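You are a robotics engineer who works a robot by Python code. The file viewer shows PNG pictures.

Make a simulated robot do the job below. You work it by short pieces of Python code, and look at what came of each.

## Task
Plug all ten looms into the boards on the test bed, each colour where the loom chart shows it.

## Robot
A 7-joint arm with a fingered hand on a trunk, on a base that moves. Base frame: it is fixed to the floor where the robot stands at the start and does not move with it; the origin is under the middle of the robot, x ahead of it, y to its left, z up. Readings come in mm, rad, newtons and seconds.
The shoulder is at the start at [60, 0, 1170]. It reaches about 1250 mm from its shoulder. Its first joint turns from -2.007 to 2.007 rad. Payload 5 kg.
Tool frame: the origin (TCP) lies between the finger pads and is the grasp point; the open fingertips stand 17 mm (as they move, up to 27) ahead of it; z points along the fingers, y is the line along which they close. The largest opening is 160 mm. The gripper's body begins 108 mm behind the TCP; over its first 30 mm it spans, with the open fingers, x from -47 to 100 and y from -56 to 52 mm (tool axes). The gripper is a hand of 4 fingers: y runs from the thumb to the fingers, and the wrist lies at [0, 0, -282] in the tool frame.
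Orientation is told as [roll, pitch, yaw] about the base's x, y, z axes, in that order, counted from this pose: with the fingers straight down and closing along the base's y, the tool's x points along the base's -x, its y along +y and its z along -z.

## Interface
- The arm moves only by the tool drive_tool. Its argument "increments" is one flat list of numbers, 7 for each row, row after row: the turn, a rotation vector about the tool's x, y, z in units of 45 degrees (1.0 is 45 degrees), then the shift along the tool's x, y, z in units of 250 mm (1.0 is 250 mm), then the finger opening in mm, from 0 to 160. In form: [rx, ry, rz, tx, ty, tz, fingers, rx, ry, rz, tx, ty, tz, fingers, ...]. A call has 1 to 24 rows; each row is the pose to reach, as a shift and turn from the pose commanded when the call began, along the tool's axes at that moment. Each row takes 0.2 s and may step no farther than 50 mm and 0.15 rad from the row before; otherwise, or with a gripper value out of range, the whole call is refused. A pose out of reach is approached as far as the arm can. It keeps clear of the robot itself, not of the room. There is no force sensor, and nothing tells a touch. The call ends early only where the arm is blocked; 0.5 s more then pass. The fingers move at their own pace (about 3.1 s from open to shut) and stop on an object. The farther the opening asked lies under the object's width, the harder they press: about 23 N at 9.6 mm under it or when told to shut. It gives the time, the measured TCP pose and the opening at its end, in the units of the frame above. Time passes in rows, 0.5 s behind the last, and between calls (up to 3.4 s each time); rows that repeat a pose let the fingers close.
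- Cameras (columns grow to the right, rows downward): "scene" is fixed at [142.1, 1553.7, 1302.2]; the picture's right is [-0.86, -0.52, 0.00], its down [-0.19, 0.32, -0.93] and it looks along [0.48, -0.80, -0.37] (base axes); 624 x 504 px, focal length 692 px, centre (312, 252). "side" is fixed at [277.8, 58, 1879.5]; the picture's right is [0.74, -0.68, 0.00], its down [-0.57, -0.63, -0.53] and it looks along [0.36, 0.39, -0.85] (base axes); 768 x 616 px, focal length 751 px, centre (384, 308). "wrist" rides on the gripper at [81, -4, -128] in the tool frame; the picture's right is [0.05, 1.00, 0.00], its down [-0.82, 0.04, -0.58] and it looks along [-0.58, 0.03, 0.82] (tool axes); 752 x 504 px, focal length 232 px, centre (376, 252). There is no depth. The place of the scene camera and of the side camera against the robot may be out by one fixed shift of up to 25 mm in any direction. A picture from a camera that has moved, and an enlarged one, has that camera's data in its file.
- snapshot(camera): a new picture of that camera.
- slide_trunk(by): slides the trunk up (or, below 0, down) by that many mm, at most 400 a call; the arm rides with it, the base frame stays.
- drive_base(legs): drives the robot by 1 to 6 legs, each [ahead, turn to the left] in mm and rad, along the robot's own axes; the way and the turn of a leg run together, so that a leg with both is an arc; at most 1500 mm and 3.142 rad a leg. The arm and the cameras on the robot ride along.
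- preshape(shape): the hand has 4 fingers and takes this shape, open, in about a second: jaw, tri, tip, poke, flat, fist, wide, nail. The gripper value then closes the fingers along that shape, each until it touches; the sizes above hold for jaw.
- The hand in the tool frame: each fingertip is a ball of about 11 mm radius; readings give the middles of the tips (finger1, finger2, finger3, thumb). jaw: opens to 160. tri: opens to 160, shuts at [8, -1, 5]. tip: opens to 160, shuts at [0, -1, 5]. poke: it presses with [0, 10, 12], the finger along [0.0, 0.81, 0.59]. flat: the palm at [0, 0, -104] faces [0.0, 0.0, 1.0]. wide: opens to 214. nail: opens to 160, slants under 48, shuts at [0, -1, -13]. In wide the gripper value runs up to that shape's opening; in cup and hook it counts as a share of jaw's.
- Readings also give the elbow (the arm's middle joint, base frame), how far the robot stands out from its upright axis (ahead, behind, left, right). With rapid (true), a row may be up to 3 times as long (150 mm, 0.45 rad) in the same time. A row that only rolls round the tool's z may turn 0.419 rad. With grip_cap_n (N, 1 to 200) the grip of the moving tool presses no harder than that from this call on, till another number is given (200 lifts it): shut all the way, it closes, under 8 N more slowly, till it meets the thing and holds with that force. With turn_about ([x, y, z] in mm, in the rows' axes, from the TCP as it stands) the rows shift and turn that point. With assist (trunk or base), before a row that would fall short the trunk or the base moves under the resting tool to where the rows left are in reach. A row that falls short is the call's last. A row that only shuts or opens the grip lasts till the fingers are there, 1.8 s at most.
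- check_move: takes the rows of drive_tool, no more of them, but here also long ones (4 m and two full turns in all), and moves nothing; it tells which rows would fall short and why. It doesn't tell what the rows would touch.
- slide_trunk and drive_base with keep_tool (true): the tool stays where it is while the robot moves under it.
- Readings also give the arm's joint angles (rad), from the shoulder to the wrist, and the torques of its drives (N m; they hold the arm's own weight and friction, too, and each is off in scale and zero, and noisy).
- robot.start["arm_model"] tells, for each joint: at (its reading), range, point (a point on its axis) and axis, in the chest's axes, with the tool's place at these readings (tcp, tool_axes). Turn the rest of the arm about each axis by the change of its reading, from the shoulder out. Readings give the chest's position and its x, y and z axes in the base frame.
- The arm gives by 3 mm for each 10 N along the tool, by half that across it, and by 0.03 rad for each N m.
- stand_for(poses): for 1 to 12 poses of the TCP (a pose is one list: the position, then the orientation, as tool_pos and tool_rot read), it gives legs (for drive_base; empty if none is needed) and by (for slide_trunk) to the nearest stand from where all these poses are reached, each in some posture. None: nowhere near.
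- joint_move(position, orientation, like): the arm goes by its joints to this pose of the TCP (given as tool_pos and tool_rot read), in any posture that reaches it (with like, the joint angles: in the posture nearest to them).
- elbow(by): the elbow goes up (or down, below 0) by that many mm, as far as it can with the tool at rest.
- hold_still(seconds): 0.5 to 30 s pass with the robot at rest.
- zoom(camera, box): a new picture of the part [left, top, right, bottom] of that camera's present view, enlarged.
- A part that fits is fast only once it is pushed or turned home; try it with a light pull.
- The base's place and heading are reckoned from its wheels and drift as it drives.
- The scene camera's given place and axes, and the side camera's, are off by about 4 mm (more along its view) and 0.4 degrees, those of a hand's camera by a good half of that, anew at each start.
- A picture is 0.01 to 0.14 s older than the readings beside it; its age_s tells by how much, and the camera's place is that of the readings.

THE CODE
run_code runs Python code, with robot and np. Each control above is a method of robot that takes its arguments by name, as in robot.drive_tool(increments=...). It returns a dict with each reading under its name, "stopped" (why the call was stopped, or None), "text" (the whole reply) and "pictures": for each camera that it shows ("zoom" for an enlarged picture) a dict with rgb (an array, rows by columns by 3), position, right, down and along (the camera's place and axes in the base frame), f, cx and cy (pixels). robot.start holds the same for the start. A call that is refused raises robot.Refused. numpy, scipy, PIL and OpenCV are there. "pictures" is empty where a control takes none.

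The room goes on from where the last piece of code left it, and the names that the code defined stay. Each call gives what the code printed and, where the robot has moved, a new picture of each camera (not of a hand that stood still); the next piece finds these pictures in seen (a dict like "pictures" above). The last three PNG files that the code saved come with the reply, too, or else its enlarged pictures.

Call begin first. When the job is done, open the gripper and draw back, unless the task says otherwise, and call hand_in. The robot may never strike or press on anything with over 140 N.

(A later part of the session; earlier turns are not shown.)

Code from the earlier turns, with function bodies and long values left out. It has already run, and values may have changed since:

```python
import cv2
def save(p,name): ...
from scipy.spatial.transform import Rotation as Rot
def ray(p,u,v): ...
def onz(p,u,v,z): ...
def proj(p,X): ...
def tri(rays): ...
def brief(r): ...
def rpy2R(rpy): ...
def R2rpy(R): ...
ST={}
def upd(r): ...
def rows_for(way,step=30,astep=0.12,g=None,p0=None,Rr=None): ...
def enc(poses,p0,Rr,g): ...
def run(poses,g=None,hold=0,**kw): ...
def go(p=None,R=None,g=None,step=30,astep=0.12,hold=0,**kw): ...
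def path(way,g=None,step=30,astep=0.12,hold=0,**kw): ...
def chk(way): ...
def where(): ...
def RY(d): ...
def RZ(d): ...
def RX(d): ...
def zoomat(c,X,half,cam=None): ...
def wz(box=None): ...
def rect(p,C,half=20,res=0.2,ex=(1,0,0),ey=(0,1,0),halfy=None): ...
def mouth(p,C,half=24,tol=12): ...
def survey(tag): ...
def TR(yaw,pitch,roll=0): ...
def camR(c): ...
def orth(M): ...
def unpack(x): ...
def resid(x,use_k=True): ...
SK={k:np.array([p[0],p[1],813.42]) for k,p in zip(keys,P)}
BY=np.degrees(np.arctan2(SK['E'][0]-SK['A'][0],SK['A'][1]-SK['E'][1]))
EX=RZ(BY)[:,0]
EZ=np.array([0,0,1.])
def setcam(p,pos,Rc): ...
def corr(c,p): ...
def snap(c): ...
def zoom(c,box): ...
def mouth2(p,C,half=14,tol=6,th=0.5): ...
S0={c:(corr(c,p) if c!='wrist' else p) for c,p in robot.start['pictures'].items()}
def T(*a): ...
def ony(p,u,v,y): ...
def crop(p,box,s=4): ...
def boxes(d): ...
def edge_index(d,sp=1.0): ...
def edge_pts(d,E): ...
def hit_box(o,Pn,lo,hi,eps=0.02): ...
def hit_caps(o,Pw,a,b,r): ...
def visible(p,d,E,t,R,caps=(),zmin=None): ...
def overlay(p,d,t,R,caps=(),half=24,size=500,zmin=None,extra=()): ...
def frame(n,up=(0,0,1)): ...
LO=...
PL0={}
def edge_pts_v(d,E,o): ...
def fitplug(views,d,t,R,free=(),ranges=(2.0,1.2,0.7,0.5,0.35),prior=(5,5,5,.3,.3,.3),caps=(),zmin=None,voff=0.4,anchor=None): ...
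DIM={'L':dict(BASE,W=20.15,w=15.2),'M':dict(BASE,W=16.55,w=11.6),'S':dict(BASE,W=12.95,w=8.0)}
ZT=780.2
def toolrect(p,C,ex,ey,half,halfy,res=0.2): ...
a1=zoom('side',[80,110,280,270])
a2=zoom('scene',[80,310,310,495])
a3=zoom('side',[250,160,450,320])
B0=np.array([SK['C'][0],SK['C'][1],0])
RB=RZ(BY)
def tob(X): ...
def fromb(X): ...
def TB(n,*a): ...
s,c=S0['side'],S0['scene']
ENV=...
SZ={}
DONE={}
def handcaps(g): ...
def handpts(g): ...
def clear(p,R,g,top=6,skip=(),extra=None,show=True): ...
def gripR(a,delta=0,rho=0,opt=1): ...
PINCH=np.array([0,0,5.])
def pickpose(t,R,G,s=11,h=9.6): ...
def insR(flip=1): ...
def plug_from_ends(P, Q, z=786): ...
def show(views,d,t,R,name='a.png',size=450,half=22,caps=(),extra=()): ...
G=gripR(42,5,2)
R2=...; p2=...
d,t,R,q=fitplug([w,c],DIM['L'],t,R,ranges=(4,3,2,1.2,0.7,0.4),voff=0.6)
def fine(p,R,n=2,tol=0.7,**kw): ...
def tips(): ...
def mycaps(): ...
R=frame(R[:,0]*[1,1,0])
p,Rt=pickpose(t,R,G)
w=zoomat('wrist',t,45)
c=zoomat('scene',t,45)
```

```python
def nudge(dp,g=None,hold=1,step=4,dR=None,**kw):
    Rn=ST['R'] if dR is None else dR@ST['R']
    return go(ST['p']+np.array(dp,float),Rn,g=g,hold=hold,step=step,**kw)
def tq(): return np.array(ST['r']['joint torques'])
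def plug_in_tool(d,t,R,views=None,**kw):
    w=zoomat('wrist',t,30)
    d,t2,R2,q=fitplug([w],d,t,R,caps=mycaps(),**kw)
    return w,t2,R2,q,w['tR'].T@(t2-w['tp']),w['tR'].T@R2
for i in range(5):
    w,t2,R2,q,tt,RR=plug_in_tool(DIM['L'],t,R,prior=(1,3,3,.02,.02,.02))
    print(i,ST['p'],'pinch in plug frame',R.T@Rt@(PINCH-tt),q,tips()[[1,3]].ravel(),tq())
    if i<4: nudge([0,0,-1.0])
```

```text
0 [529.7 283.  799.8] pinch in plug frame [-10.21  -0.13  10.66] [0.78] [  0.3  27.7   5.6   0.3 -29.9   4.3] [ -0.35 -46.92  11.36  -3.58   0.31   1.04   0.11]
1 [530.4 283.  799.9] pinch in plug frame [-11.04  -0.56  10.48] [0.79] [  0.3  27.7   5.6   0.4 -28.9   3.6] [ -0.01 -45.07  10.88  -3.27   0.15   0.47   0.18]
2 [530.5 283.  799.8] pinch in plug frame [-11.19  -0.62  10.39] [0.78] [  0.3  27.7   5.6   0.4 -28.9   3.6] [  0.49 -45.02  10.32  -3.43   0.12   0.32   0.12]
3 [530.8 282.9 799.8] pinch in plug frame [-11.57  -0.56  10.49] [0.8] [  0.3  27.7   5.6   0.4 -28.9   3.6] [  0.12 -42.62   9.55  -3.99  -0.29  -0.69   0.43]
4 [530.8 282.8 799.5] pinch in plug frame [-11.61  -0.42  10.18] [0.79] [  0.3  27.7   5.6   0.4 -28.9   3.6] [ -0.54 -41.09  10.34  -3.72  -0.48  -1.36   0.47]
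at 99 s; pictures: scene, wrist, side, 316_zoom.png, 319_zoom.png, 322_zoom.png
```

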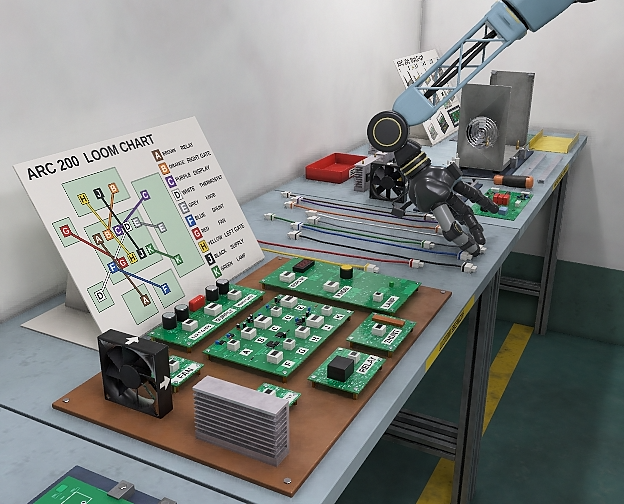

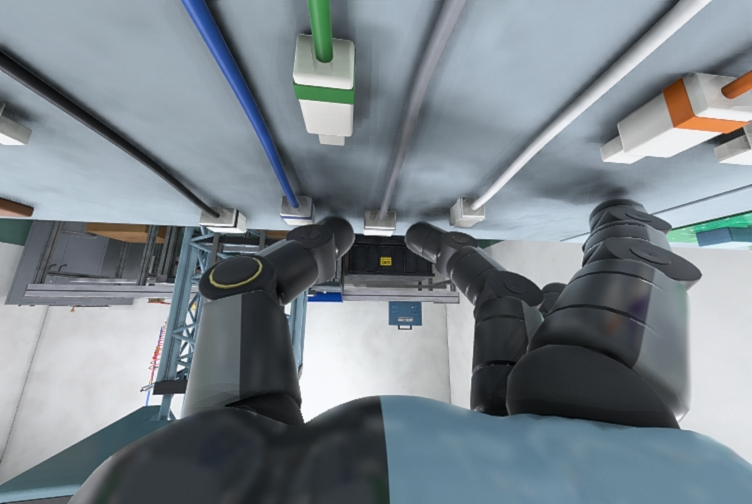

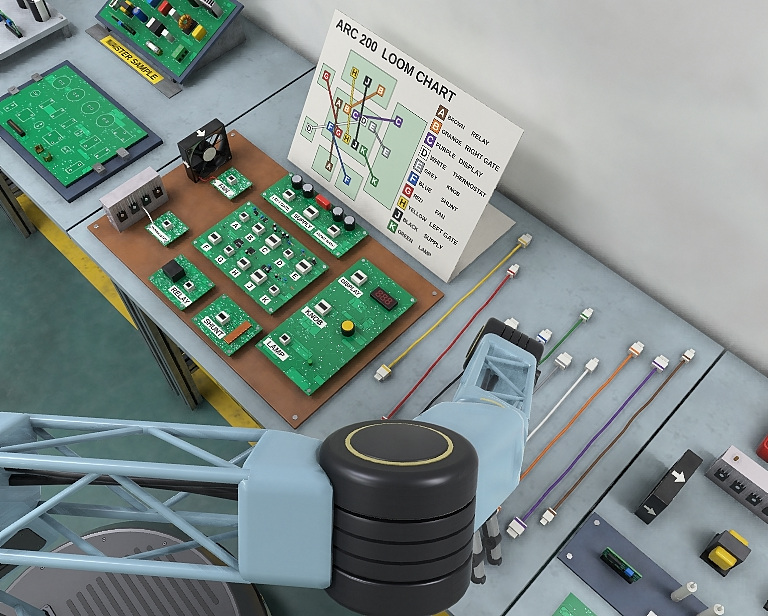

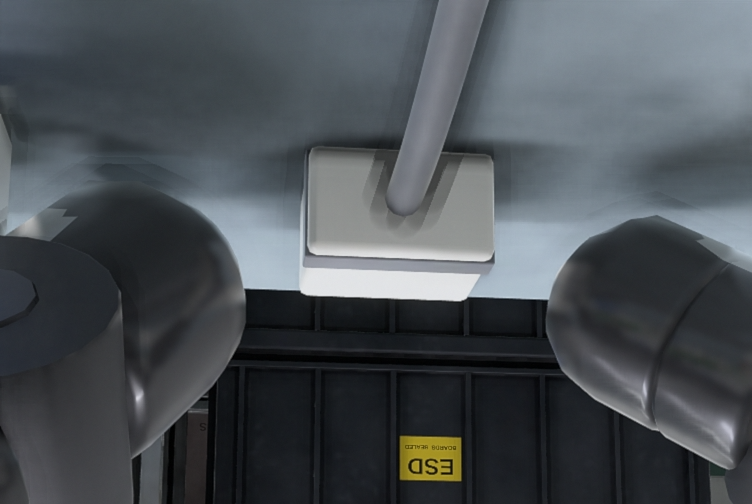

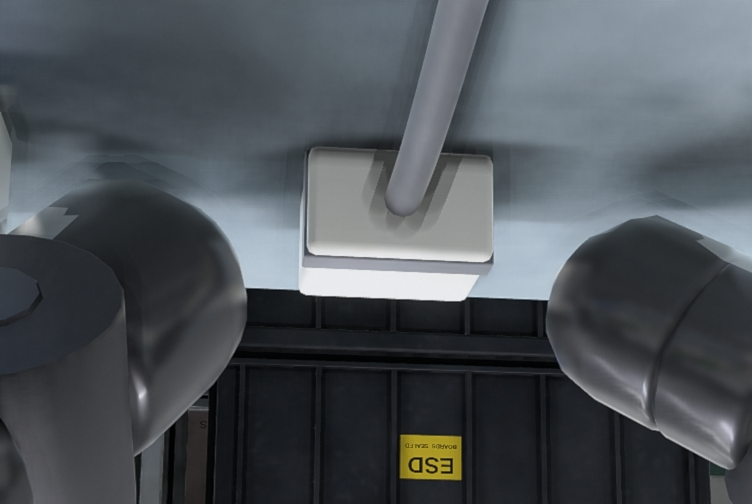

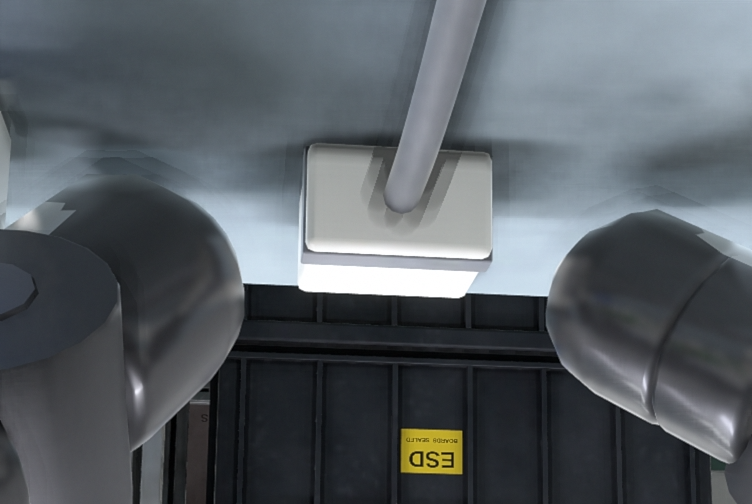

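```python
nudge([0,0,6]); where(); print(tq())
G=gripR(38,5,-0.7); p,Rt=pickpose(t,R,G,h=10.0); clear(p,Rt,32)
go(p+[0,0,2],Rt,step=4,astep=0.04,hold=1); fine(p+[0,0,2],Rt); print(tq())
nudge([0,0,-2.3]); where(); print(tq())
r=nudge([0,0,0],g=0,hold=8,grip_cap_n=10); where(); print(tips(),tq())
w=zoomat('wrist',t,45); save(w,'a.png')
```

```text
t 100.3 p [529.1 283.6 802.9] rpy deg [   2.46  -42.06 -173.66] g 35.0 q [ 0.89  1.44  0.78  1.56 -1.15  1.49  1.86] elbow [406.2, 190.4, 1330.5] chest [13.0, 561.9, 1295.6]
[  0.5  -47.15  10.74  -2.64   0.26   0.99   0.17]
[(1.3, 'table', 'sp30'), (1.6, 'table', 'fnail'), (1.6, 'table', 'tnail'), (3.7, 'table', 'spn30'), (75.1, 'plate', 'spn30'), (76.3, 'plate', 'sp30')]
[ -0.51 -46.43  11.48  -2.81   0.35   0.95   0.14]
t 103.6 p [528.7 283.6 799.6] rpy deg [  -0.8   -37.82 -171.37] g 35.0 q [ 0.94  1.43  0.8   1.6  -1.16  1.43  1.84] elbow [387.3, 174.9, 1337.6] chest [13.1, 561.9, 1295.6]
[ -0.22 -45.72  11.17  -2.85   0.25   0.95   0.15]
t 106.6 p [530.6 283.4 802.5] rpy deg [  -0.23  -37.82 -171.83] g 13.1 q [ 0.94  1.42  0.8   1.61 -1.16  1.43  1.85] elbow [389.7, 176.4, 1338.9] chest [12.9, 562.0, 1295.6]
[[ 29.5 113.8  -7. ]
 [ -0.9  17.1   6.6]
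 [-30.2  95.4   5. ]
 [  1.3 -18.8   4. ]] [ -0.06 -41.65   9.78  -0.92   0.65  -0.05  -0.18]
at 107 s; pictures: scene, wrist, side, a.png
```

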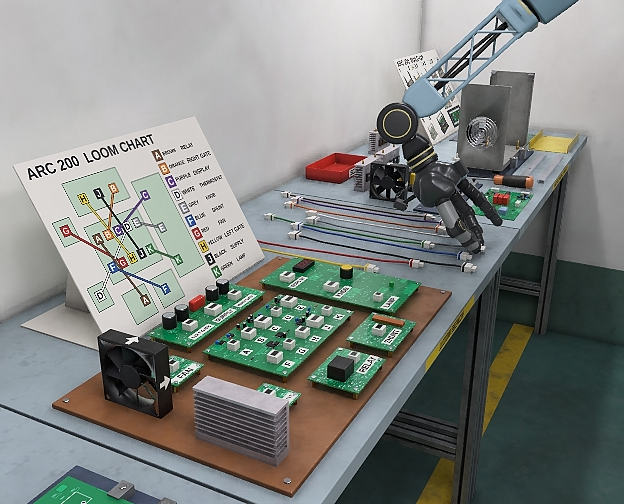

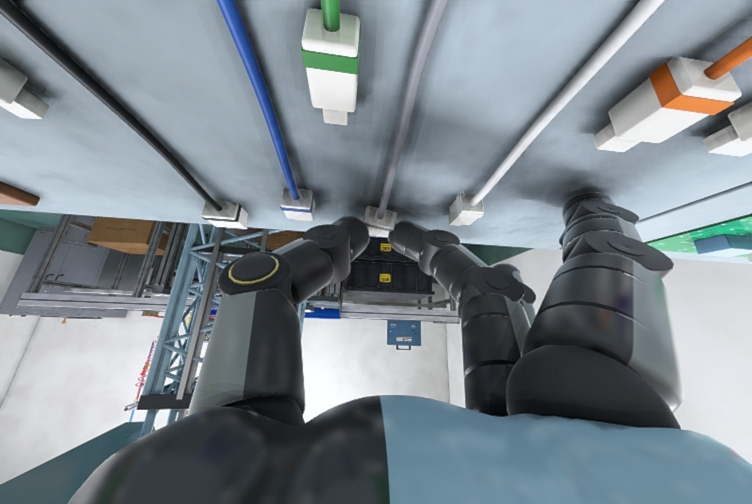

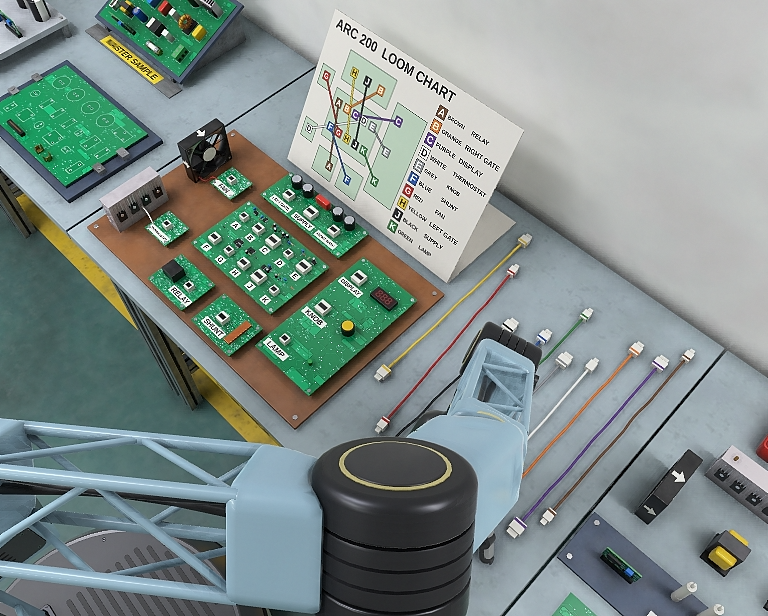

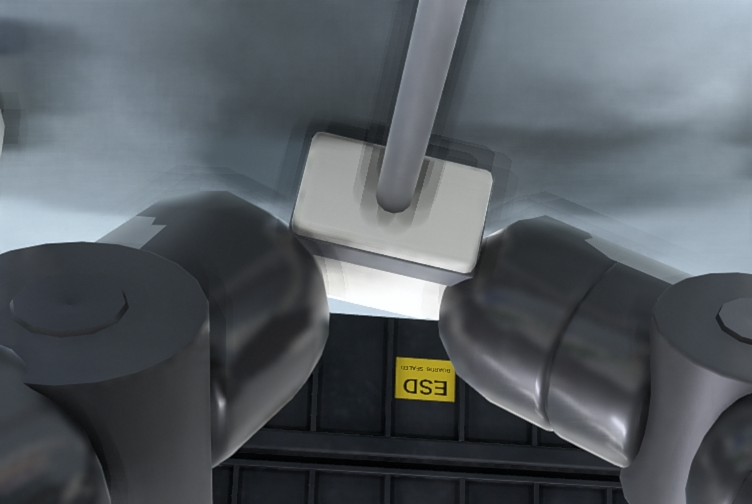

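```python
nudge([0,0,0],g=34,hold=3); print(tips())
nudge([0,0,70],step=15); where()
for cap,g in [(200,10),(200,4),(200,0),(5,0),(10,0),(20,0)]:
    r=nudge([0,0,0],g=g,hold=8,grip_cap_n=cap); print(cap,g,r['grip_width'],r['fingertips'])
r=robot.hold_still(seconds=2); print(r['fingertips'])
r=nudge([0,0,0],g=34,hold=5,grip_cap_n=200);print(r['fingertips'])
```

```text
[[ 30.4 125.3 -14.9]
 [  0.4  27.1   5.8]
 [-29.5 124.2 -14. ]
 [ -0.1 -29.7   3.7]]
t 111.0 p [529.5 282.9 869.5] rpy deg [  -1.15  -37.87 -171.14] g 35.4 q [ 0.97  1.32  0.85  1.67 -1.1   1.48  1.83] elbow [371.8, 169.1, 1388.4] chest [13.9, 562.4, 1294.3]
200 10 9.8 [[30.4, 125.3, -14.9], [-0.5, 14.6, 6.7], [-29.9, 123.3, -13.6], [-0.8, -17.5, 3.7]]
200 4 2.9 [[30.4, 125.3, -14.9], [0.0, 12.7, 6.6], [-30.5, 125.3, -14.7], [-0.1, -13.9, 4.0]]
200 0 0.2 [[30.1, 103.7, 1.2], [-0.3, 7.0, 6.2], [-30.0, 95.6, 3.2], [0.4, -9.0, 3.5]]
5 0 0.2 [[30.3, 103.8, 0.3], [-0.2, 7.8, 7.1], [-29.9, 98.9, 2.5], [-0.4, -9.3, 3.9]]
10 0 0.2 [[29.2, 93.7, 4.1], [-0.2, 7.8, 5.9], [-30.3, 95.6, 4.9], [-0.4, -9.3, 3.9]]
20 0 0.2 [[29.5, 95.2, 5.1], [0.2, 7.2, 5.8], [-30.1, 95.5, 3.6], [-0.2, -9.5, 4.4]]
[[29.5, 95.2, 5.1], [0.2, 7.2, 5.8], [-30.1, 95.5, 3.6], [-0.2, -9.5, 4.4]]
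[[29.5, 124.5, -14.8], [-0.4, 26.7, 6.2], [-30.9, 124.7, -15.0], [0.3, -29.2, 3.0]]
at 128 s; pictures: scene, wrist, side
```

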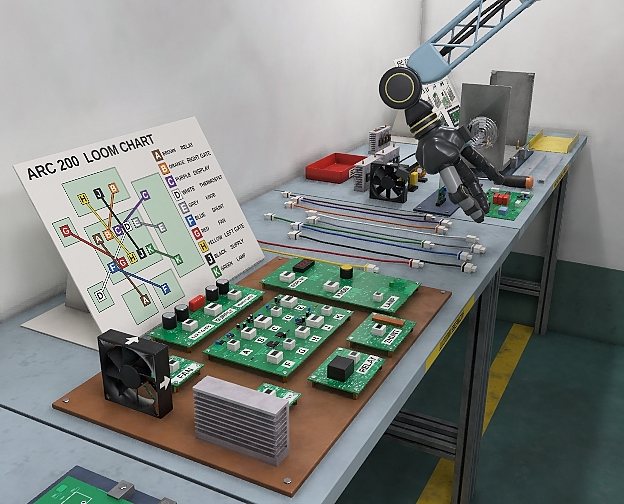

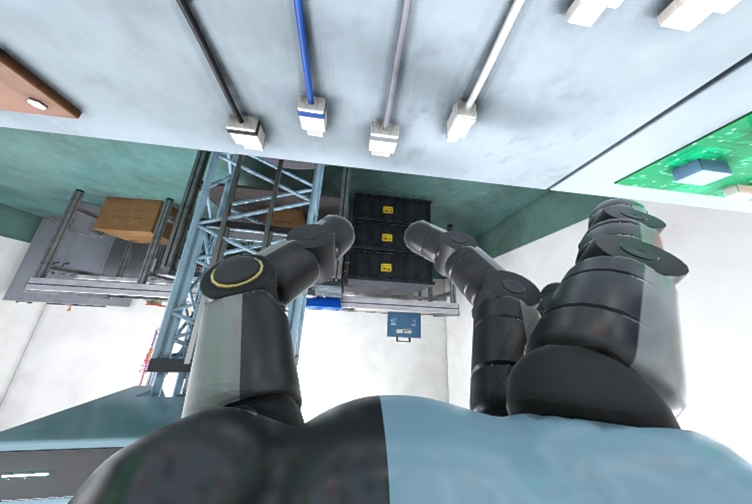

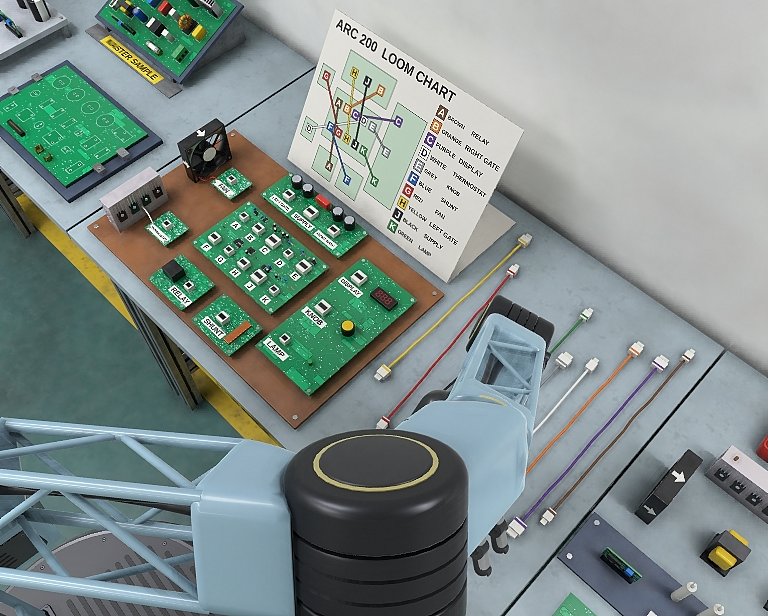

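```python
def refit(d,t,R,cams=('wrist','scene'),ranges=(3,2,1.2,0.7,0.4),name='a.png',half=30,**kw):
    V=[zoomat(c,t-R[:,0]*5,half) for c in cams]
    caps=mycaps()
    d,t,R,q=fitplug(V,d,t,R,ranges=ranges,caps=caps,voff=[0.5 if c=='wrist' else 0.25 for c in cams],**kw)
    if name: save(np.hstack([overlay(p,d,t+of,R,size=420,half=24,caps=caps) for p,of in zip(V,ST['OF'])]),name)
    ST['V']=V
    print('fit',t,'n',R[:,0],'t',R[:,2],q); return t,R
t,R=refit(DIM['L'],t,R)
R=frame(R[:,0]*[1,1,0]); t[2]=786.0
G=gripR(0,0,2); p,Rt=pickpose(t,R,G,h=8); clear(p,Rt,32)
go(p+[0,0,10],Rt,hold=1); fine(p+[0,0,10],Rt); go(p+[0,0,2],Rt,step=4,hold=1); print(tq(),ST['p'])
for i in range(3):
    nudge([0,0,-1]); print(tq(),ST['p'])
w=zoomat('wrist',t,45); save(w,'b.png')
```

```text
fit [517.8  282.69 785.89] n [-1.   -0.07  0.  ] t [0. 0. 1.] [0.85, 0.92]
[(-0.5, 'table', 'tnail'), (1.3, 'table', 'fnail'), (2.1, 'table', 'ttip'), (3.5, 'table', 'ftip'), (85.9, 'plate', 'spn30'), (138.6, 'posts', 'spn30')]
[ -0.28 -39.34  12.17  -0.56  -0.25  -0.02   0.16] [527.  281.7 802. ]
[  0.41 -40.49  12.03  -0.83  -0.02  -0.19   0.06] [528.1 282.2 799.9]
[  0.36 -38.61  11.46  -0.68  -0.08  -0.13   0.  ] [528.1 282.2 799.5]
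[  0.02 -38.12  11.29  -1.09  -0.05  -0.28   0.04] [529.9 283.4 799.2]
at 134 s; pictures: scene, wrist, side, a.png, b.png
```

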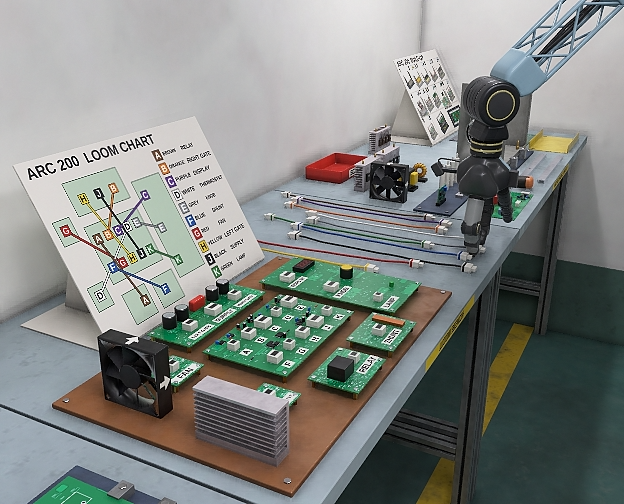

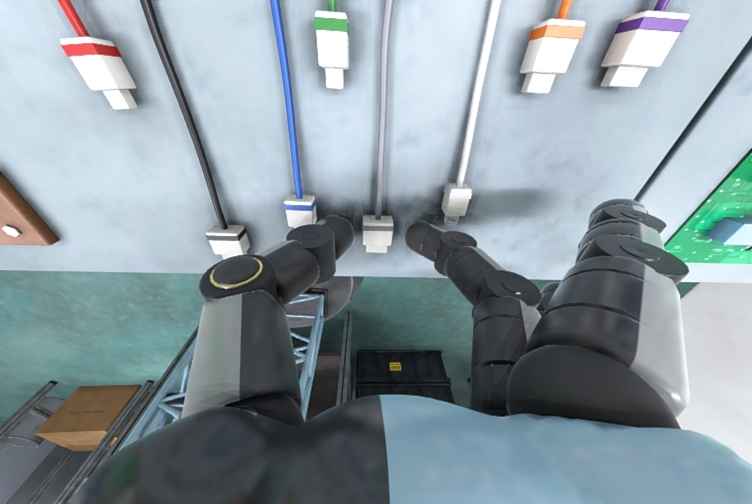

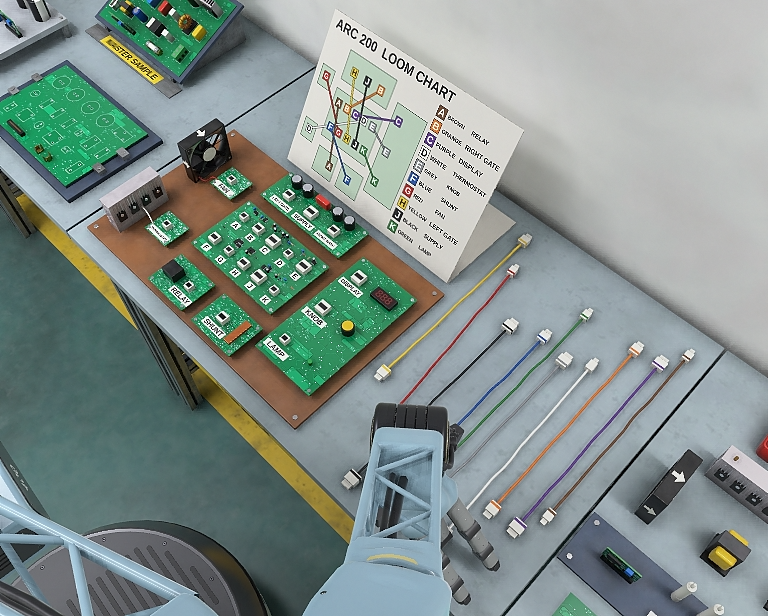

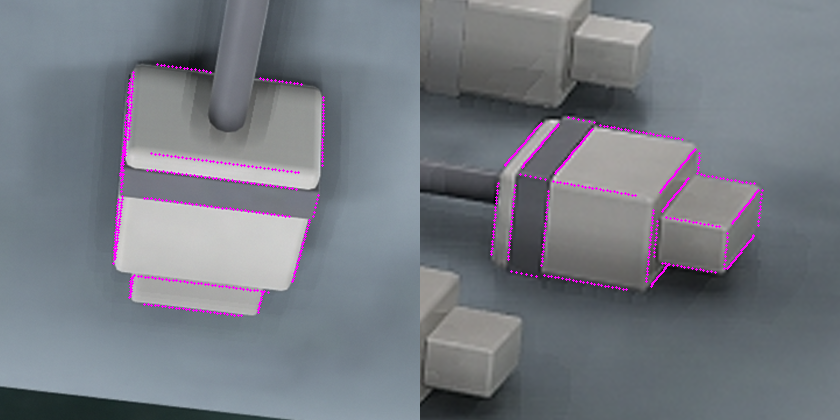

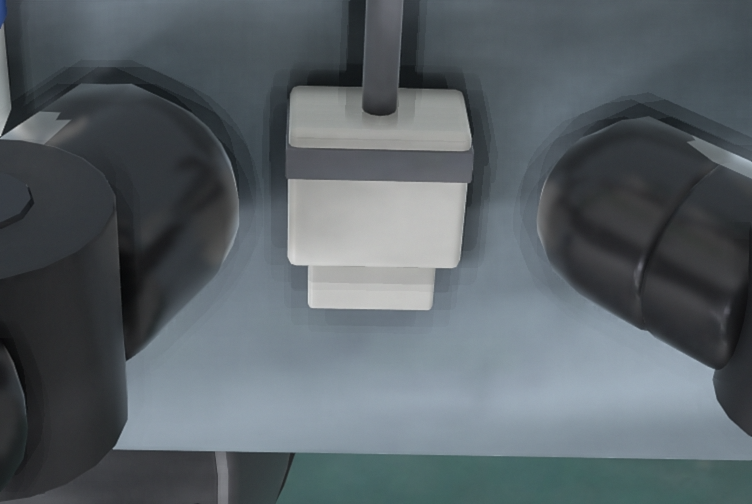

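```python
nudge([0,0,-1]); print(tq(),ST['p'])
ims=[]
for g in (22,18.8,15.6,12.4):
    r=nudge([0,0,0],g=g,hold=8); print(g,r['grip_width'],ST['p'],r['fingertips'])
    ims.append(cv2.resize(zoomat('wrist',t,45)['rgb'][50:400,150:620],None,fx=0.9,fy=0.9))
save(np.vstack([np.hstack(ims[:2]),np.hstack(ims[2:])]),'a.png')
```

```text
[ -0.54 -37.28   9.02   0.38   0.05   0.27  -0.02] [530.1 283.7 798.7]
22 21.4 [530.  283.5 798.9] [[30.3, 122.4, -11.9], [0.1, 22.4, 7.3], [-29.9, 123.9, -14.1], [0.7, -23.4, 3.6]]
18.8 18.5 [527. 284. 800.] [[29.7, 122.6, -13.1], [0.0, 19.5, 7.7], [-29.3, 122.8, -12.8], [-0.6, -22.1, 4.1]]
15.6 16.9 [527.5 284.3 798.2] [[30.2, 106.2, -1.1], [0.3, 17.9, 5.8], [-30.5, 107.2, -1.8], [-0.4, -21.9, 3.9]]
12.4 16.1 [527.5 284.1 798.1] [[30.2, 95.3, 4.1], [-0.6, 16.7, 6.1], [-30.3, 95.1, 4.6], [-0.2, -19.8, 3.2]]
at 144 s; pictures: scene, wrist, side, a.png
```

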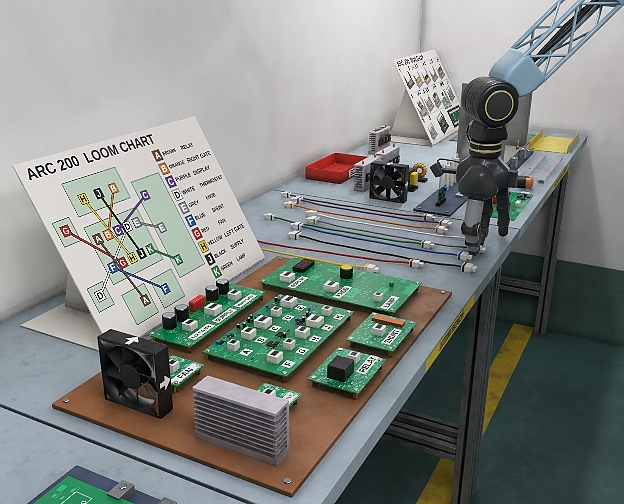

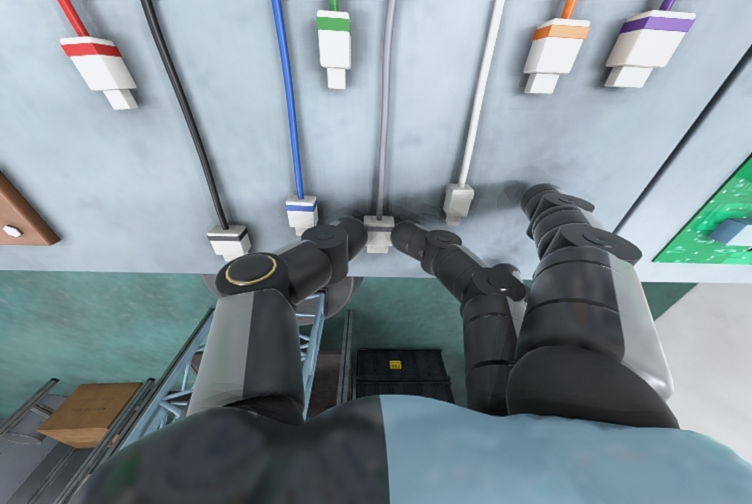

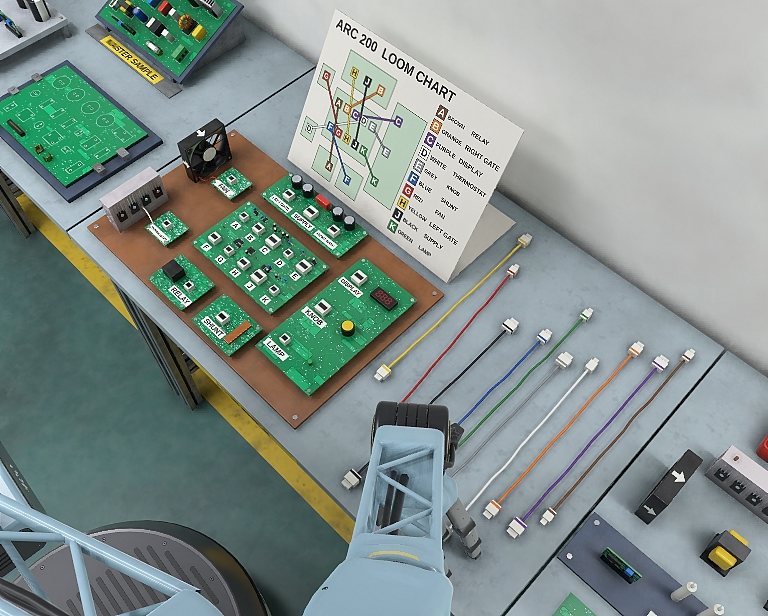

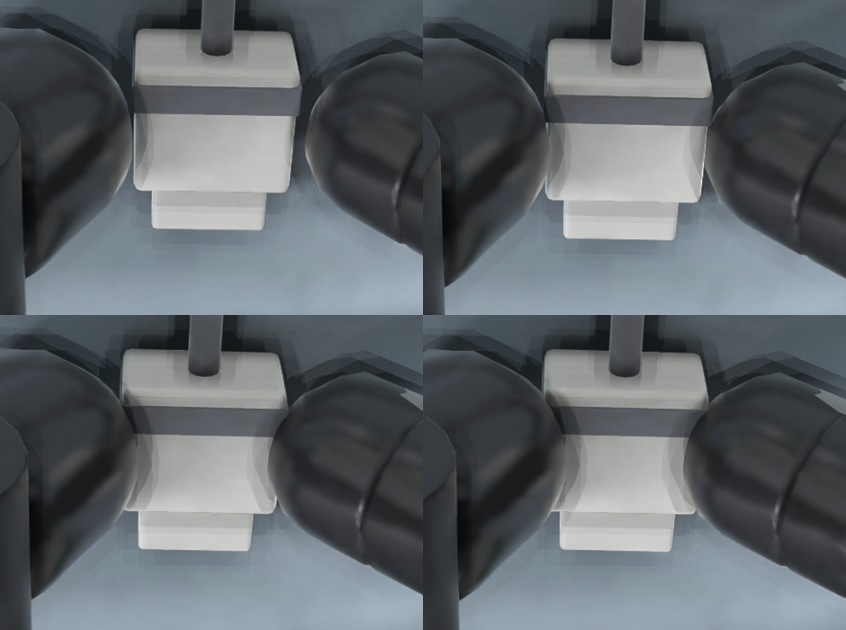

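```python
w,t1,R1,q,tt,RR=plug_in_tool(DIM['L'],t,R); print(q,tt,np.degrees(Rot.from_matrix(RR@G).as_rotvec()))
def held(d,tt,RR,name='a.png',cams=('wrist',),**kw):
    t=ST['p']+ST['R']@tt; R=ST['R']@RR
    t,R=refit(d,t,R,cams=cams,name=name,**kw); w=ST['V'][0]
    tt=w['tR'].T@(t+ST['OF'][0]-w['tp']); RR=w['tR'].T@R
    print(' in tool',tt,'n',RR[:,0],'a=%.1f'%np.degrees(np.arcsin(RR[2,0])),'pinch',RR.T@(PINCH-tt),'y',RR[1,:],'g',ST['r']['grip_width'])
    return tt,RR
nudge([0,0,30],step=6,hold=2)
tt,RR=held(DIM['L'],tt,RR,cams=('wrist','scene'))
nudge([40,0,70],step=15,hold=2)
tt,RR=held(DIM['L'],tt,RR,cams=('wrist','scene'),name='b.png')
save(zoomat('scene',ST['p']+[100,0,-40],200),'c.png')
```

```text
[0.94] [-8.89 -0.65 12.6 ] [-0.29  0.32 -0.34]
fit [519.44 282.34 814.67] n [-1.   -0.07  0.01] t [0.01 0.02 1.  ] [0.96, 0.42]
 in tool [-9.19 -0.55 13.  ] n [-1.    0.01 -0.01] a=-0.4 pinch [-9.13  0.47  8.07] y [0.01 1.   0.02] g 16.1
fit [558.57 283.01 883.91] n [-1.   -0.08  0.02] t [0.02 0.04 1.  ] [0.98, 0.79]
 in tool [-9.41 -0.55 13.24] n [-1.    0.02 -0.02] a=-0.9 pinch [-9.27  0.73  8.39] y [ 0.02  1.   -0.  ] g 16.2
at 148 s; pictures: scene, wrist, side, a.png, b.png, c.png
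```

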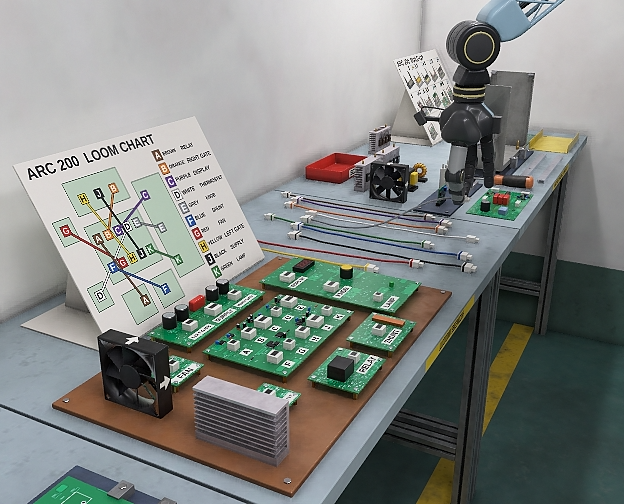

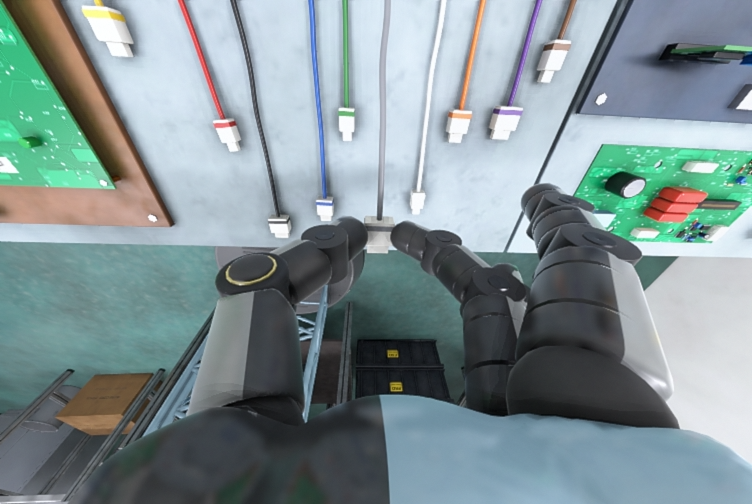

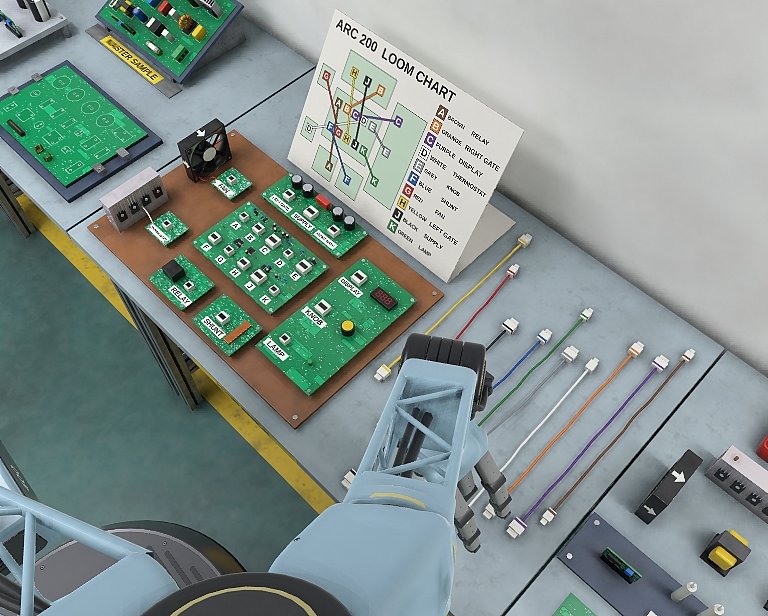

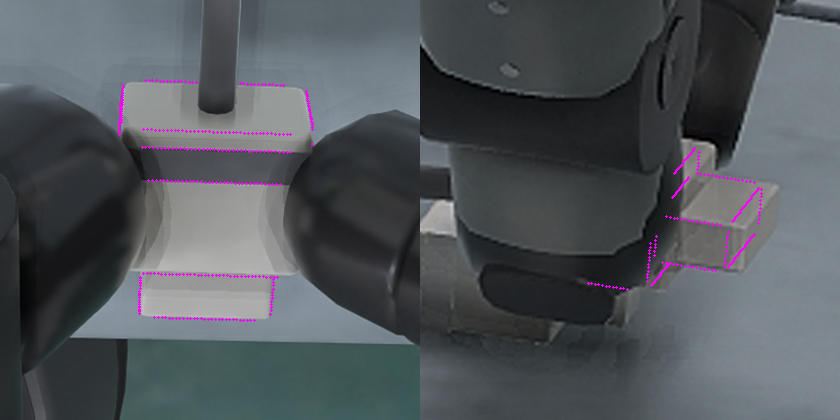

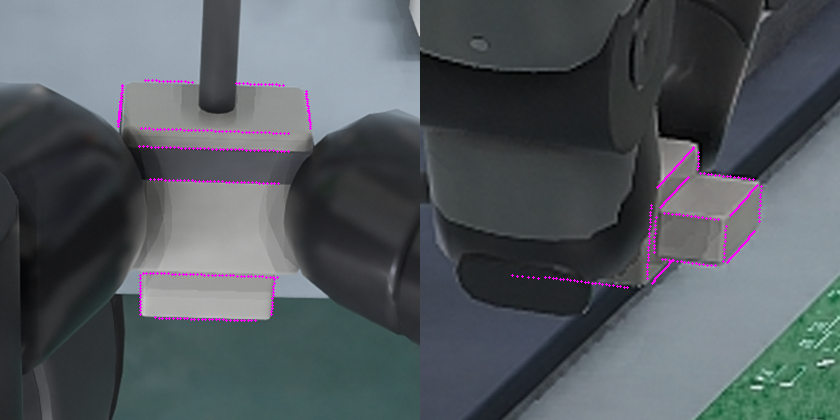

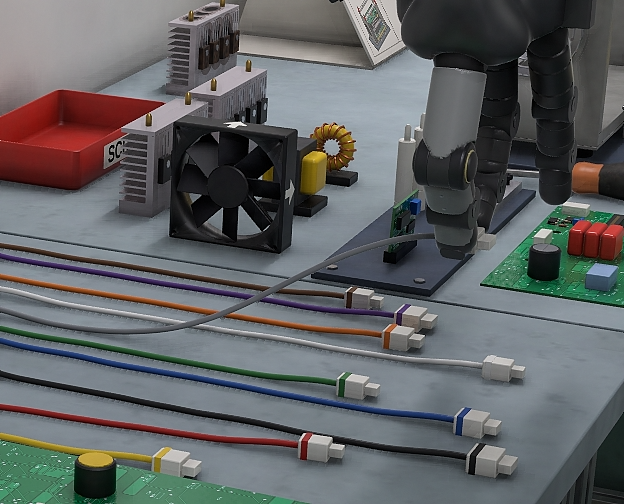

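```python
go(p+[4,0,15],Rt,step=15,hold=1); fine(p+[4,0,15],Rt); go(p+[4,0,0.5],Rt,step=5,hold=1)
nudge([0,0,0],g=34,hold=4); nudge([0,0,40],step=10,hold=1)
t,R=refit(DIM['L'],t+[5,0,0],R)
def nailz(p,R,g):
    C=np.array([[sx*7.5,-g/2-15,18.4] for sx in(-1,1)]+[[sx*6.3,g/2+8,18.4] for sx in(-1,1)]); return (p+C@R.T)[:,2]
def flatpose(t,R,z=ZT+5.8):
    t=t.copy(); t[2]=z; return t,frame(R[:,0]*[1,1,0])
def pick(d,t,R,a=30,delta=0,rho=0.3,s=12.5,opt=1,surf=ZT,gap=0.0,sq=8,opening=13,lift=25,dry=False):
    G=gripR(a,delta,rho,opt); p,Rt=pickpose(t,R,G,s=s); g=d['W']+opening
    p[2]+=surf+gap-nailz(p,Rt,d['W']).min()
    print('nails',nailz(p,Rt,d['W'])-surf,'h',p[2]+(Rt@PINCH)[2]-t[2]); clear(p,Rt,g)
    if dry: return p,Rt
    go(p+[0,0,22],Rt,g=g,step=25,hold=1); go(p+[0,0,7],Rt,step=8,hold=1); fine(p+[0,0,7],Rt,tol=0.6)
    # true offset from a picture of the plug
    w=zoomat('wrist',t,30); _,t2,R2,q=fitplug([w],d,t,R,caps=mycaps(),prior=(2,2,2,.02,.02,.02))
    e=t2-t; al=w['along']; e-=al*(e@al)
    print('camera offset',e,q)
    if q[0]<0.5 or np.linalg.norm(e)>3: e*=0
    nudge(p+e-w['tp'],step=3.5,hold=1); t0=tq()
    nudge([0,0,0],g=d['W']+2.5,hold=1)
    P0,R0_=ST['p'],ST['R']; g2=d['W']-sq; ST['g']=g2
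    run([(P0,R0_)]*2+[(P0+[0,0,z],R0_) for z in (0.01,0.02,3,8,15,lift)],hold=1)
    return w['tR'].T@(t2-(p+e)),Rt.T@R
t,R=flatpose(t,R)
tt,RR=pick(DIM['L'],t,R)
where(); print(tips())
tt,RR=held(DIM['L'],tt,RR,name='b.png',cams=('wrist','scene'))
```

```text
fit [523.06 282.29 785.81] n [-1.   -0.06 -0.  ] t [-0. -0.  1.] [0.98, 0.92]
nails [7.5  0.   7.13 0.83] h 9.68582172480194
[(0.5, 'table', 'tnail'), (1.3, 'table', 'fnail'), (73.3, 'plate', 'spn30'), (74.6, 'plate', 'sp30'), (131.8, 'posts', 'spn30'), (153.3, 'bed', 'tprox')]
camera offset [ 0.23  0.42 -0.59] [0.88]
t 166.0 p [537.5 283.3 825.4] rpy deg [   0.11  -30.14 -176.59] g 11.1 q [ 1.01  1.36  0.84  1.7  -1.17  1.31  1.92] elbow [357.8, 162.3, 1376.9] chest [15.3, 562.7, 1299.4]
[[ 29.2 123.  -12.8]
 [  0.3  15.6   5.7]
 [-29.3 124.8 -14.4]
 [ -0.5 -17.7   4.6]]
fit [523.01 287.82 812.15] n [-0.98  0.11  0.18] t [ 0.17 -0.14  0.98] [0.48, 0.23]
 in tool [-6.36 -4.92 18.36] n [-0.93 -0.16  0.33] a=19.2 pinch [-11.11   1.54  10.83] y [-0.16  0.98  0.15] g 11.1
at 166 s; pictures: scene, wrist, side, a.png, b.png
```

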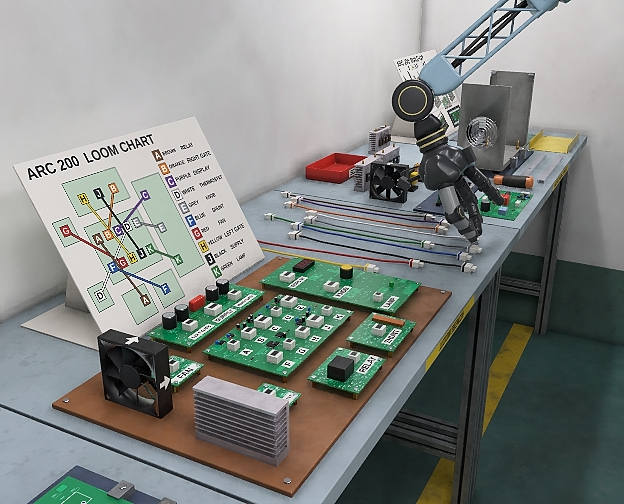

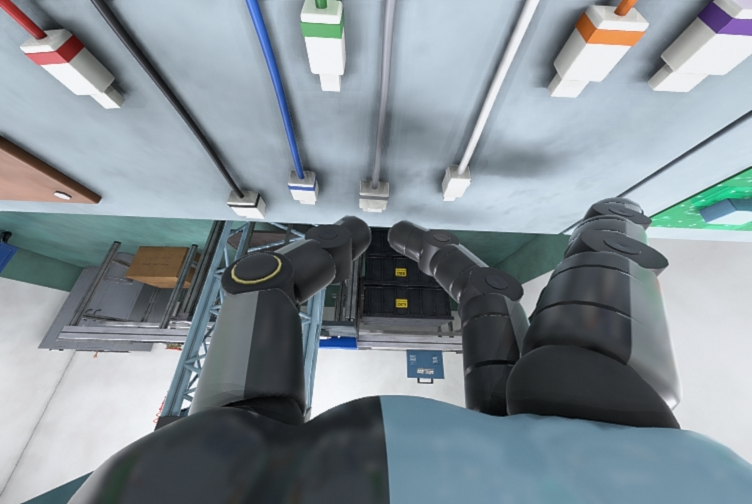

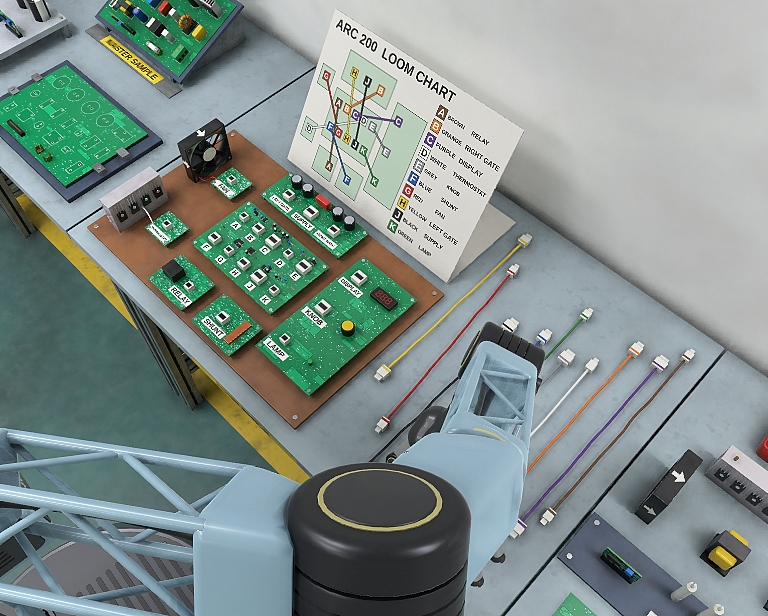

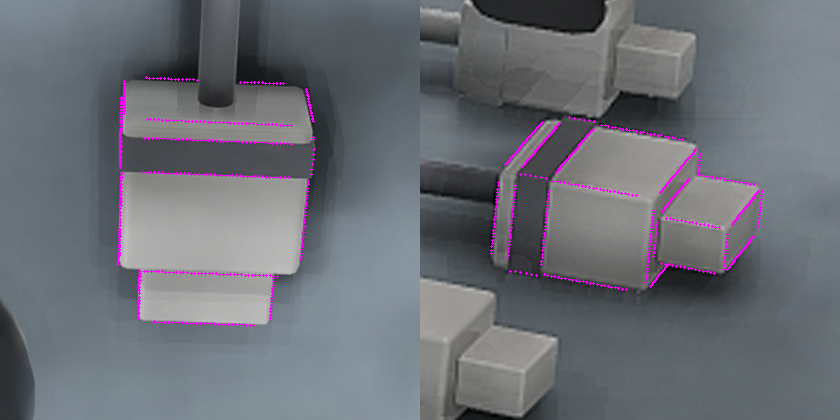

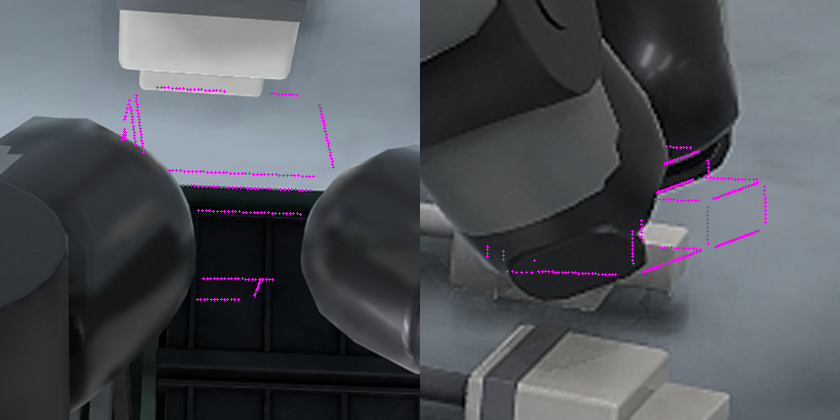

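```python
nudge([0,0,10],g=34,hold=2)
t,R=refit(DIM['L'],t,R,ranges=(5,4,3,2,1.2,0.7,0.4))
def pick(d,t,R,a=0,delta=0,rho=1.0,s=12,opt=1,surf=ZT,gap=-0.4,sq=8,opening=13,lift=25,dry=False,above=22):
    G=gripR(a,delta,rho,opt); p,Rt=pickpose(t,R,G,s=s); g=d['W']+opening
    p[2]+=surf+gap-nailz(p,Rt,d['W']).min()
    print('h',round(p[2]+(Rt@PINCH)[2]-t[2],1)); clear(p,Rt,g)
    if dry: return p,Rt
    go(p+[0,0,above],Rt,g=g,step=25,hold=1); go(p+[0,0,7],Rt,step=8,hold=1); fine(p+[0,0,7],Rt,tol=0.6)
    w=zoomat('wrist',t,30); _,t2,R2,q=fitplug([w],d,t,R,caps=mycaps(),prior=(2,2,2,.02,.02,.02))
    e=t2-t; al=w['along']; e-=al*(e@al)
    print('camera offset',e,q)
    if q[0]<0.5 or np.linalg.norm(e)>3: e*=0
    nudge(p+e-w['tp'],step=3.5,hold=1)
    nudge([0,0,0],g=d['W']-sq,hold=7); print('closed',ST['r']['grip_width'],ST['p']-p)
    nudge([0,0,lift],step=6,hold=1)
    return Rt.T@(t-p),Rt.T@R
t,R=flatpose(t,R)
tt,RR=pick(DIM['L'],t,R)
where(); print(tips())
tt,RR=held(DIM['L'],tt,RR,name='b.png',cams=('wrist','scene'))
```

```text
fit [524.02 288.61 786.25] n [-1.   -0.02  0.  ] t [0. 0. 1.] [0.89, 0.84]
h 7.6
[(-0.3, 'table', 'tnail'), (0.6, 'table', 'fnail'), (2.2, 'table', 'ttip'), (2.7, 'table', 'ftip'), (85.5, 'plate', 'spn30'), (140.2, 'posts', 'spn30')]
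camera offset [ 0.17 -0.03 -0.12] [0.97]
closed 18.7 [0.19 0.52 0.27]
t 175.2 p [537.4 289.6 823.3] rpy deg [   0.92    0.06 -178.71] g 18.1 q [ 1.23  1.24  0.85  2.06 -1.61  0.8   2.26] elbow [260.6, 118.0, 1430.5] chest [14.7, 561.4, 1295.7]
[[ 29.8  95.3   3.7]
 [  0.5  17.7   5. ]
 [-29.4  93.7   4.8]
 [ -0.4 -20.1   3.9]]
fit [525.76 290.64 810.64] n [-1.   -0.02  0.  ] t [0.   0.09 1.  ] [0.94, 0.59]
 in tool [-11.35  -0.73  11.83] n [-1. -0. -0.] a=-0.1 pinch [-11.33   1.18   6.78] y [-0.    1.   -0.07] g 18.1
at 175 s; pictures: scene, wrist, side, a.png, b.png
```

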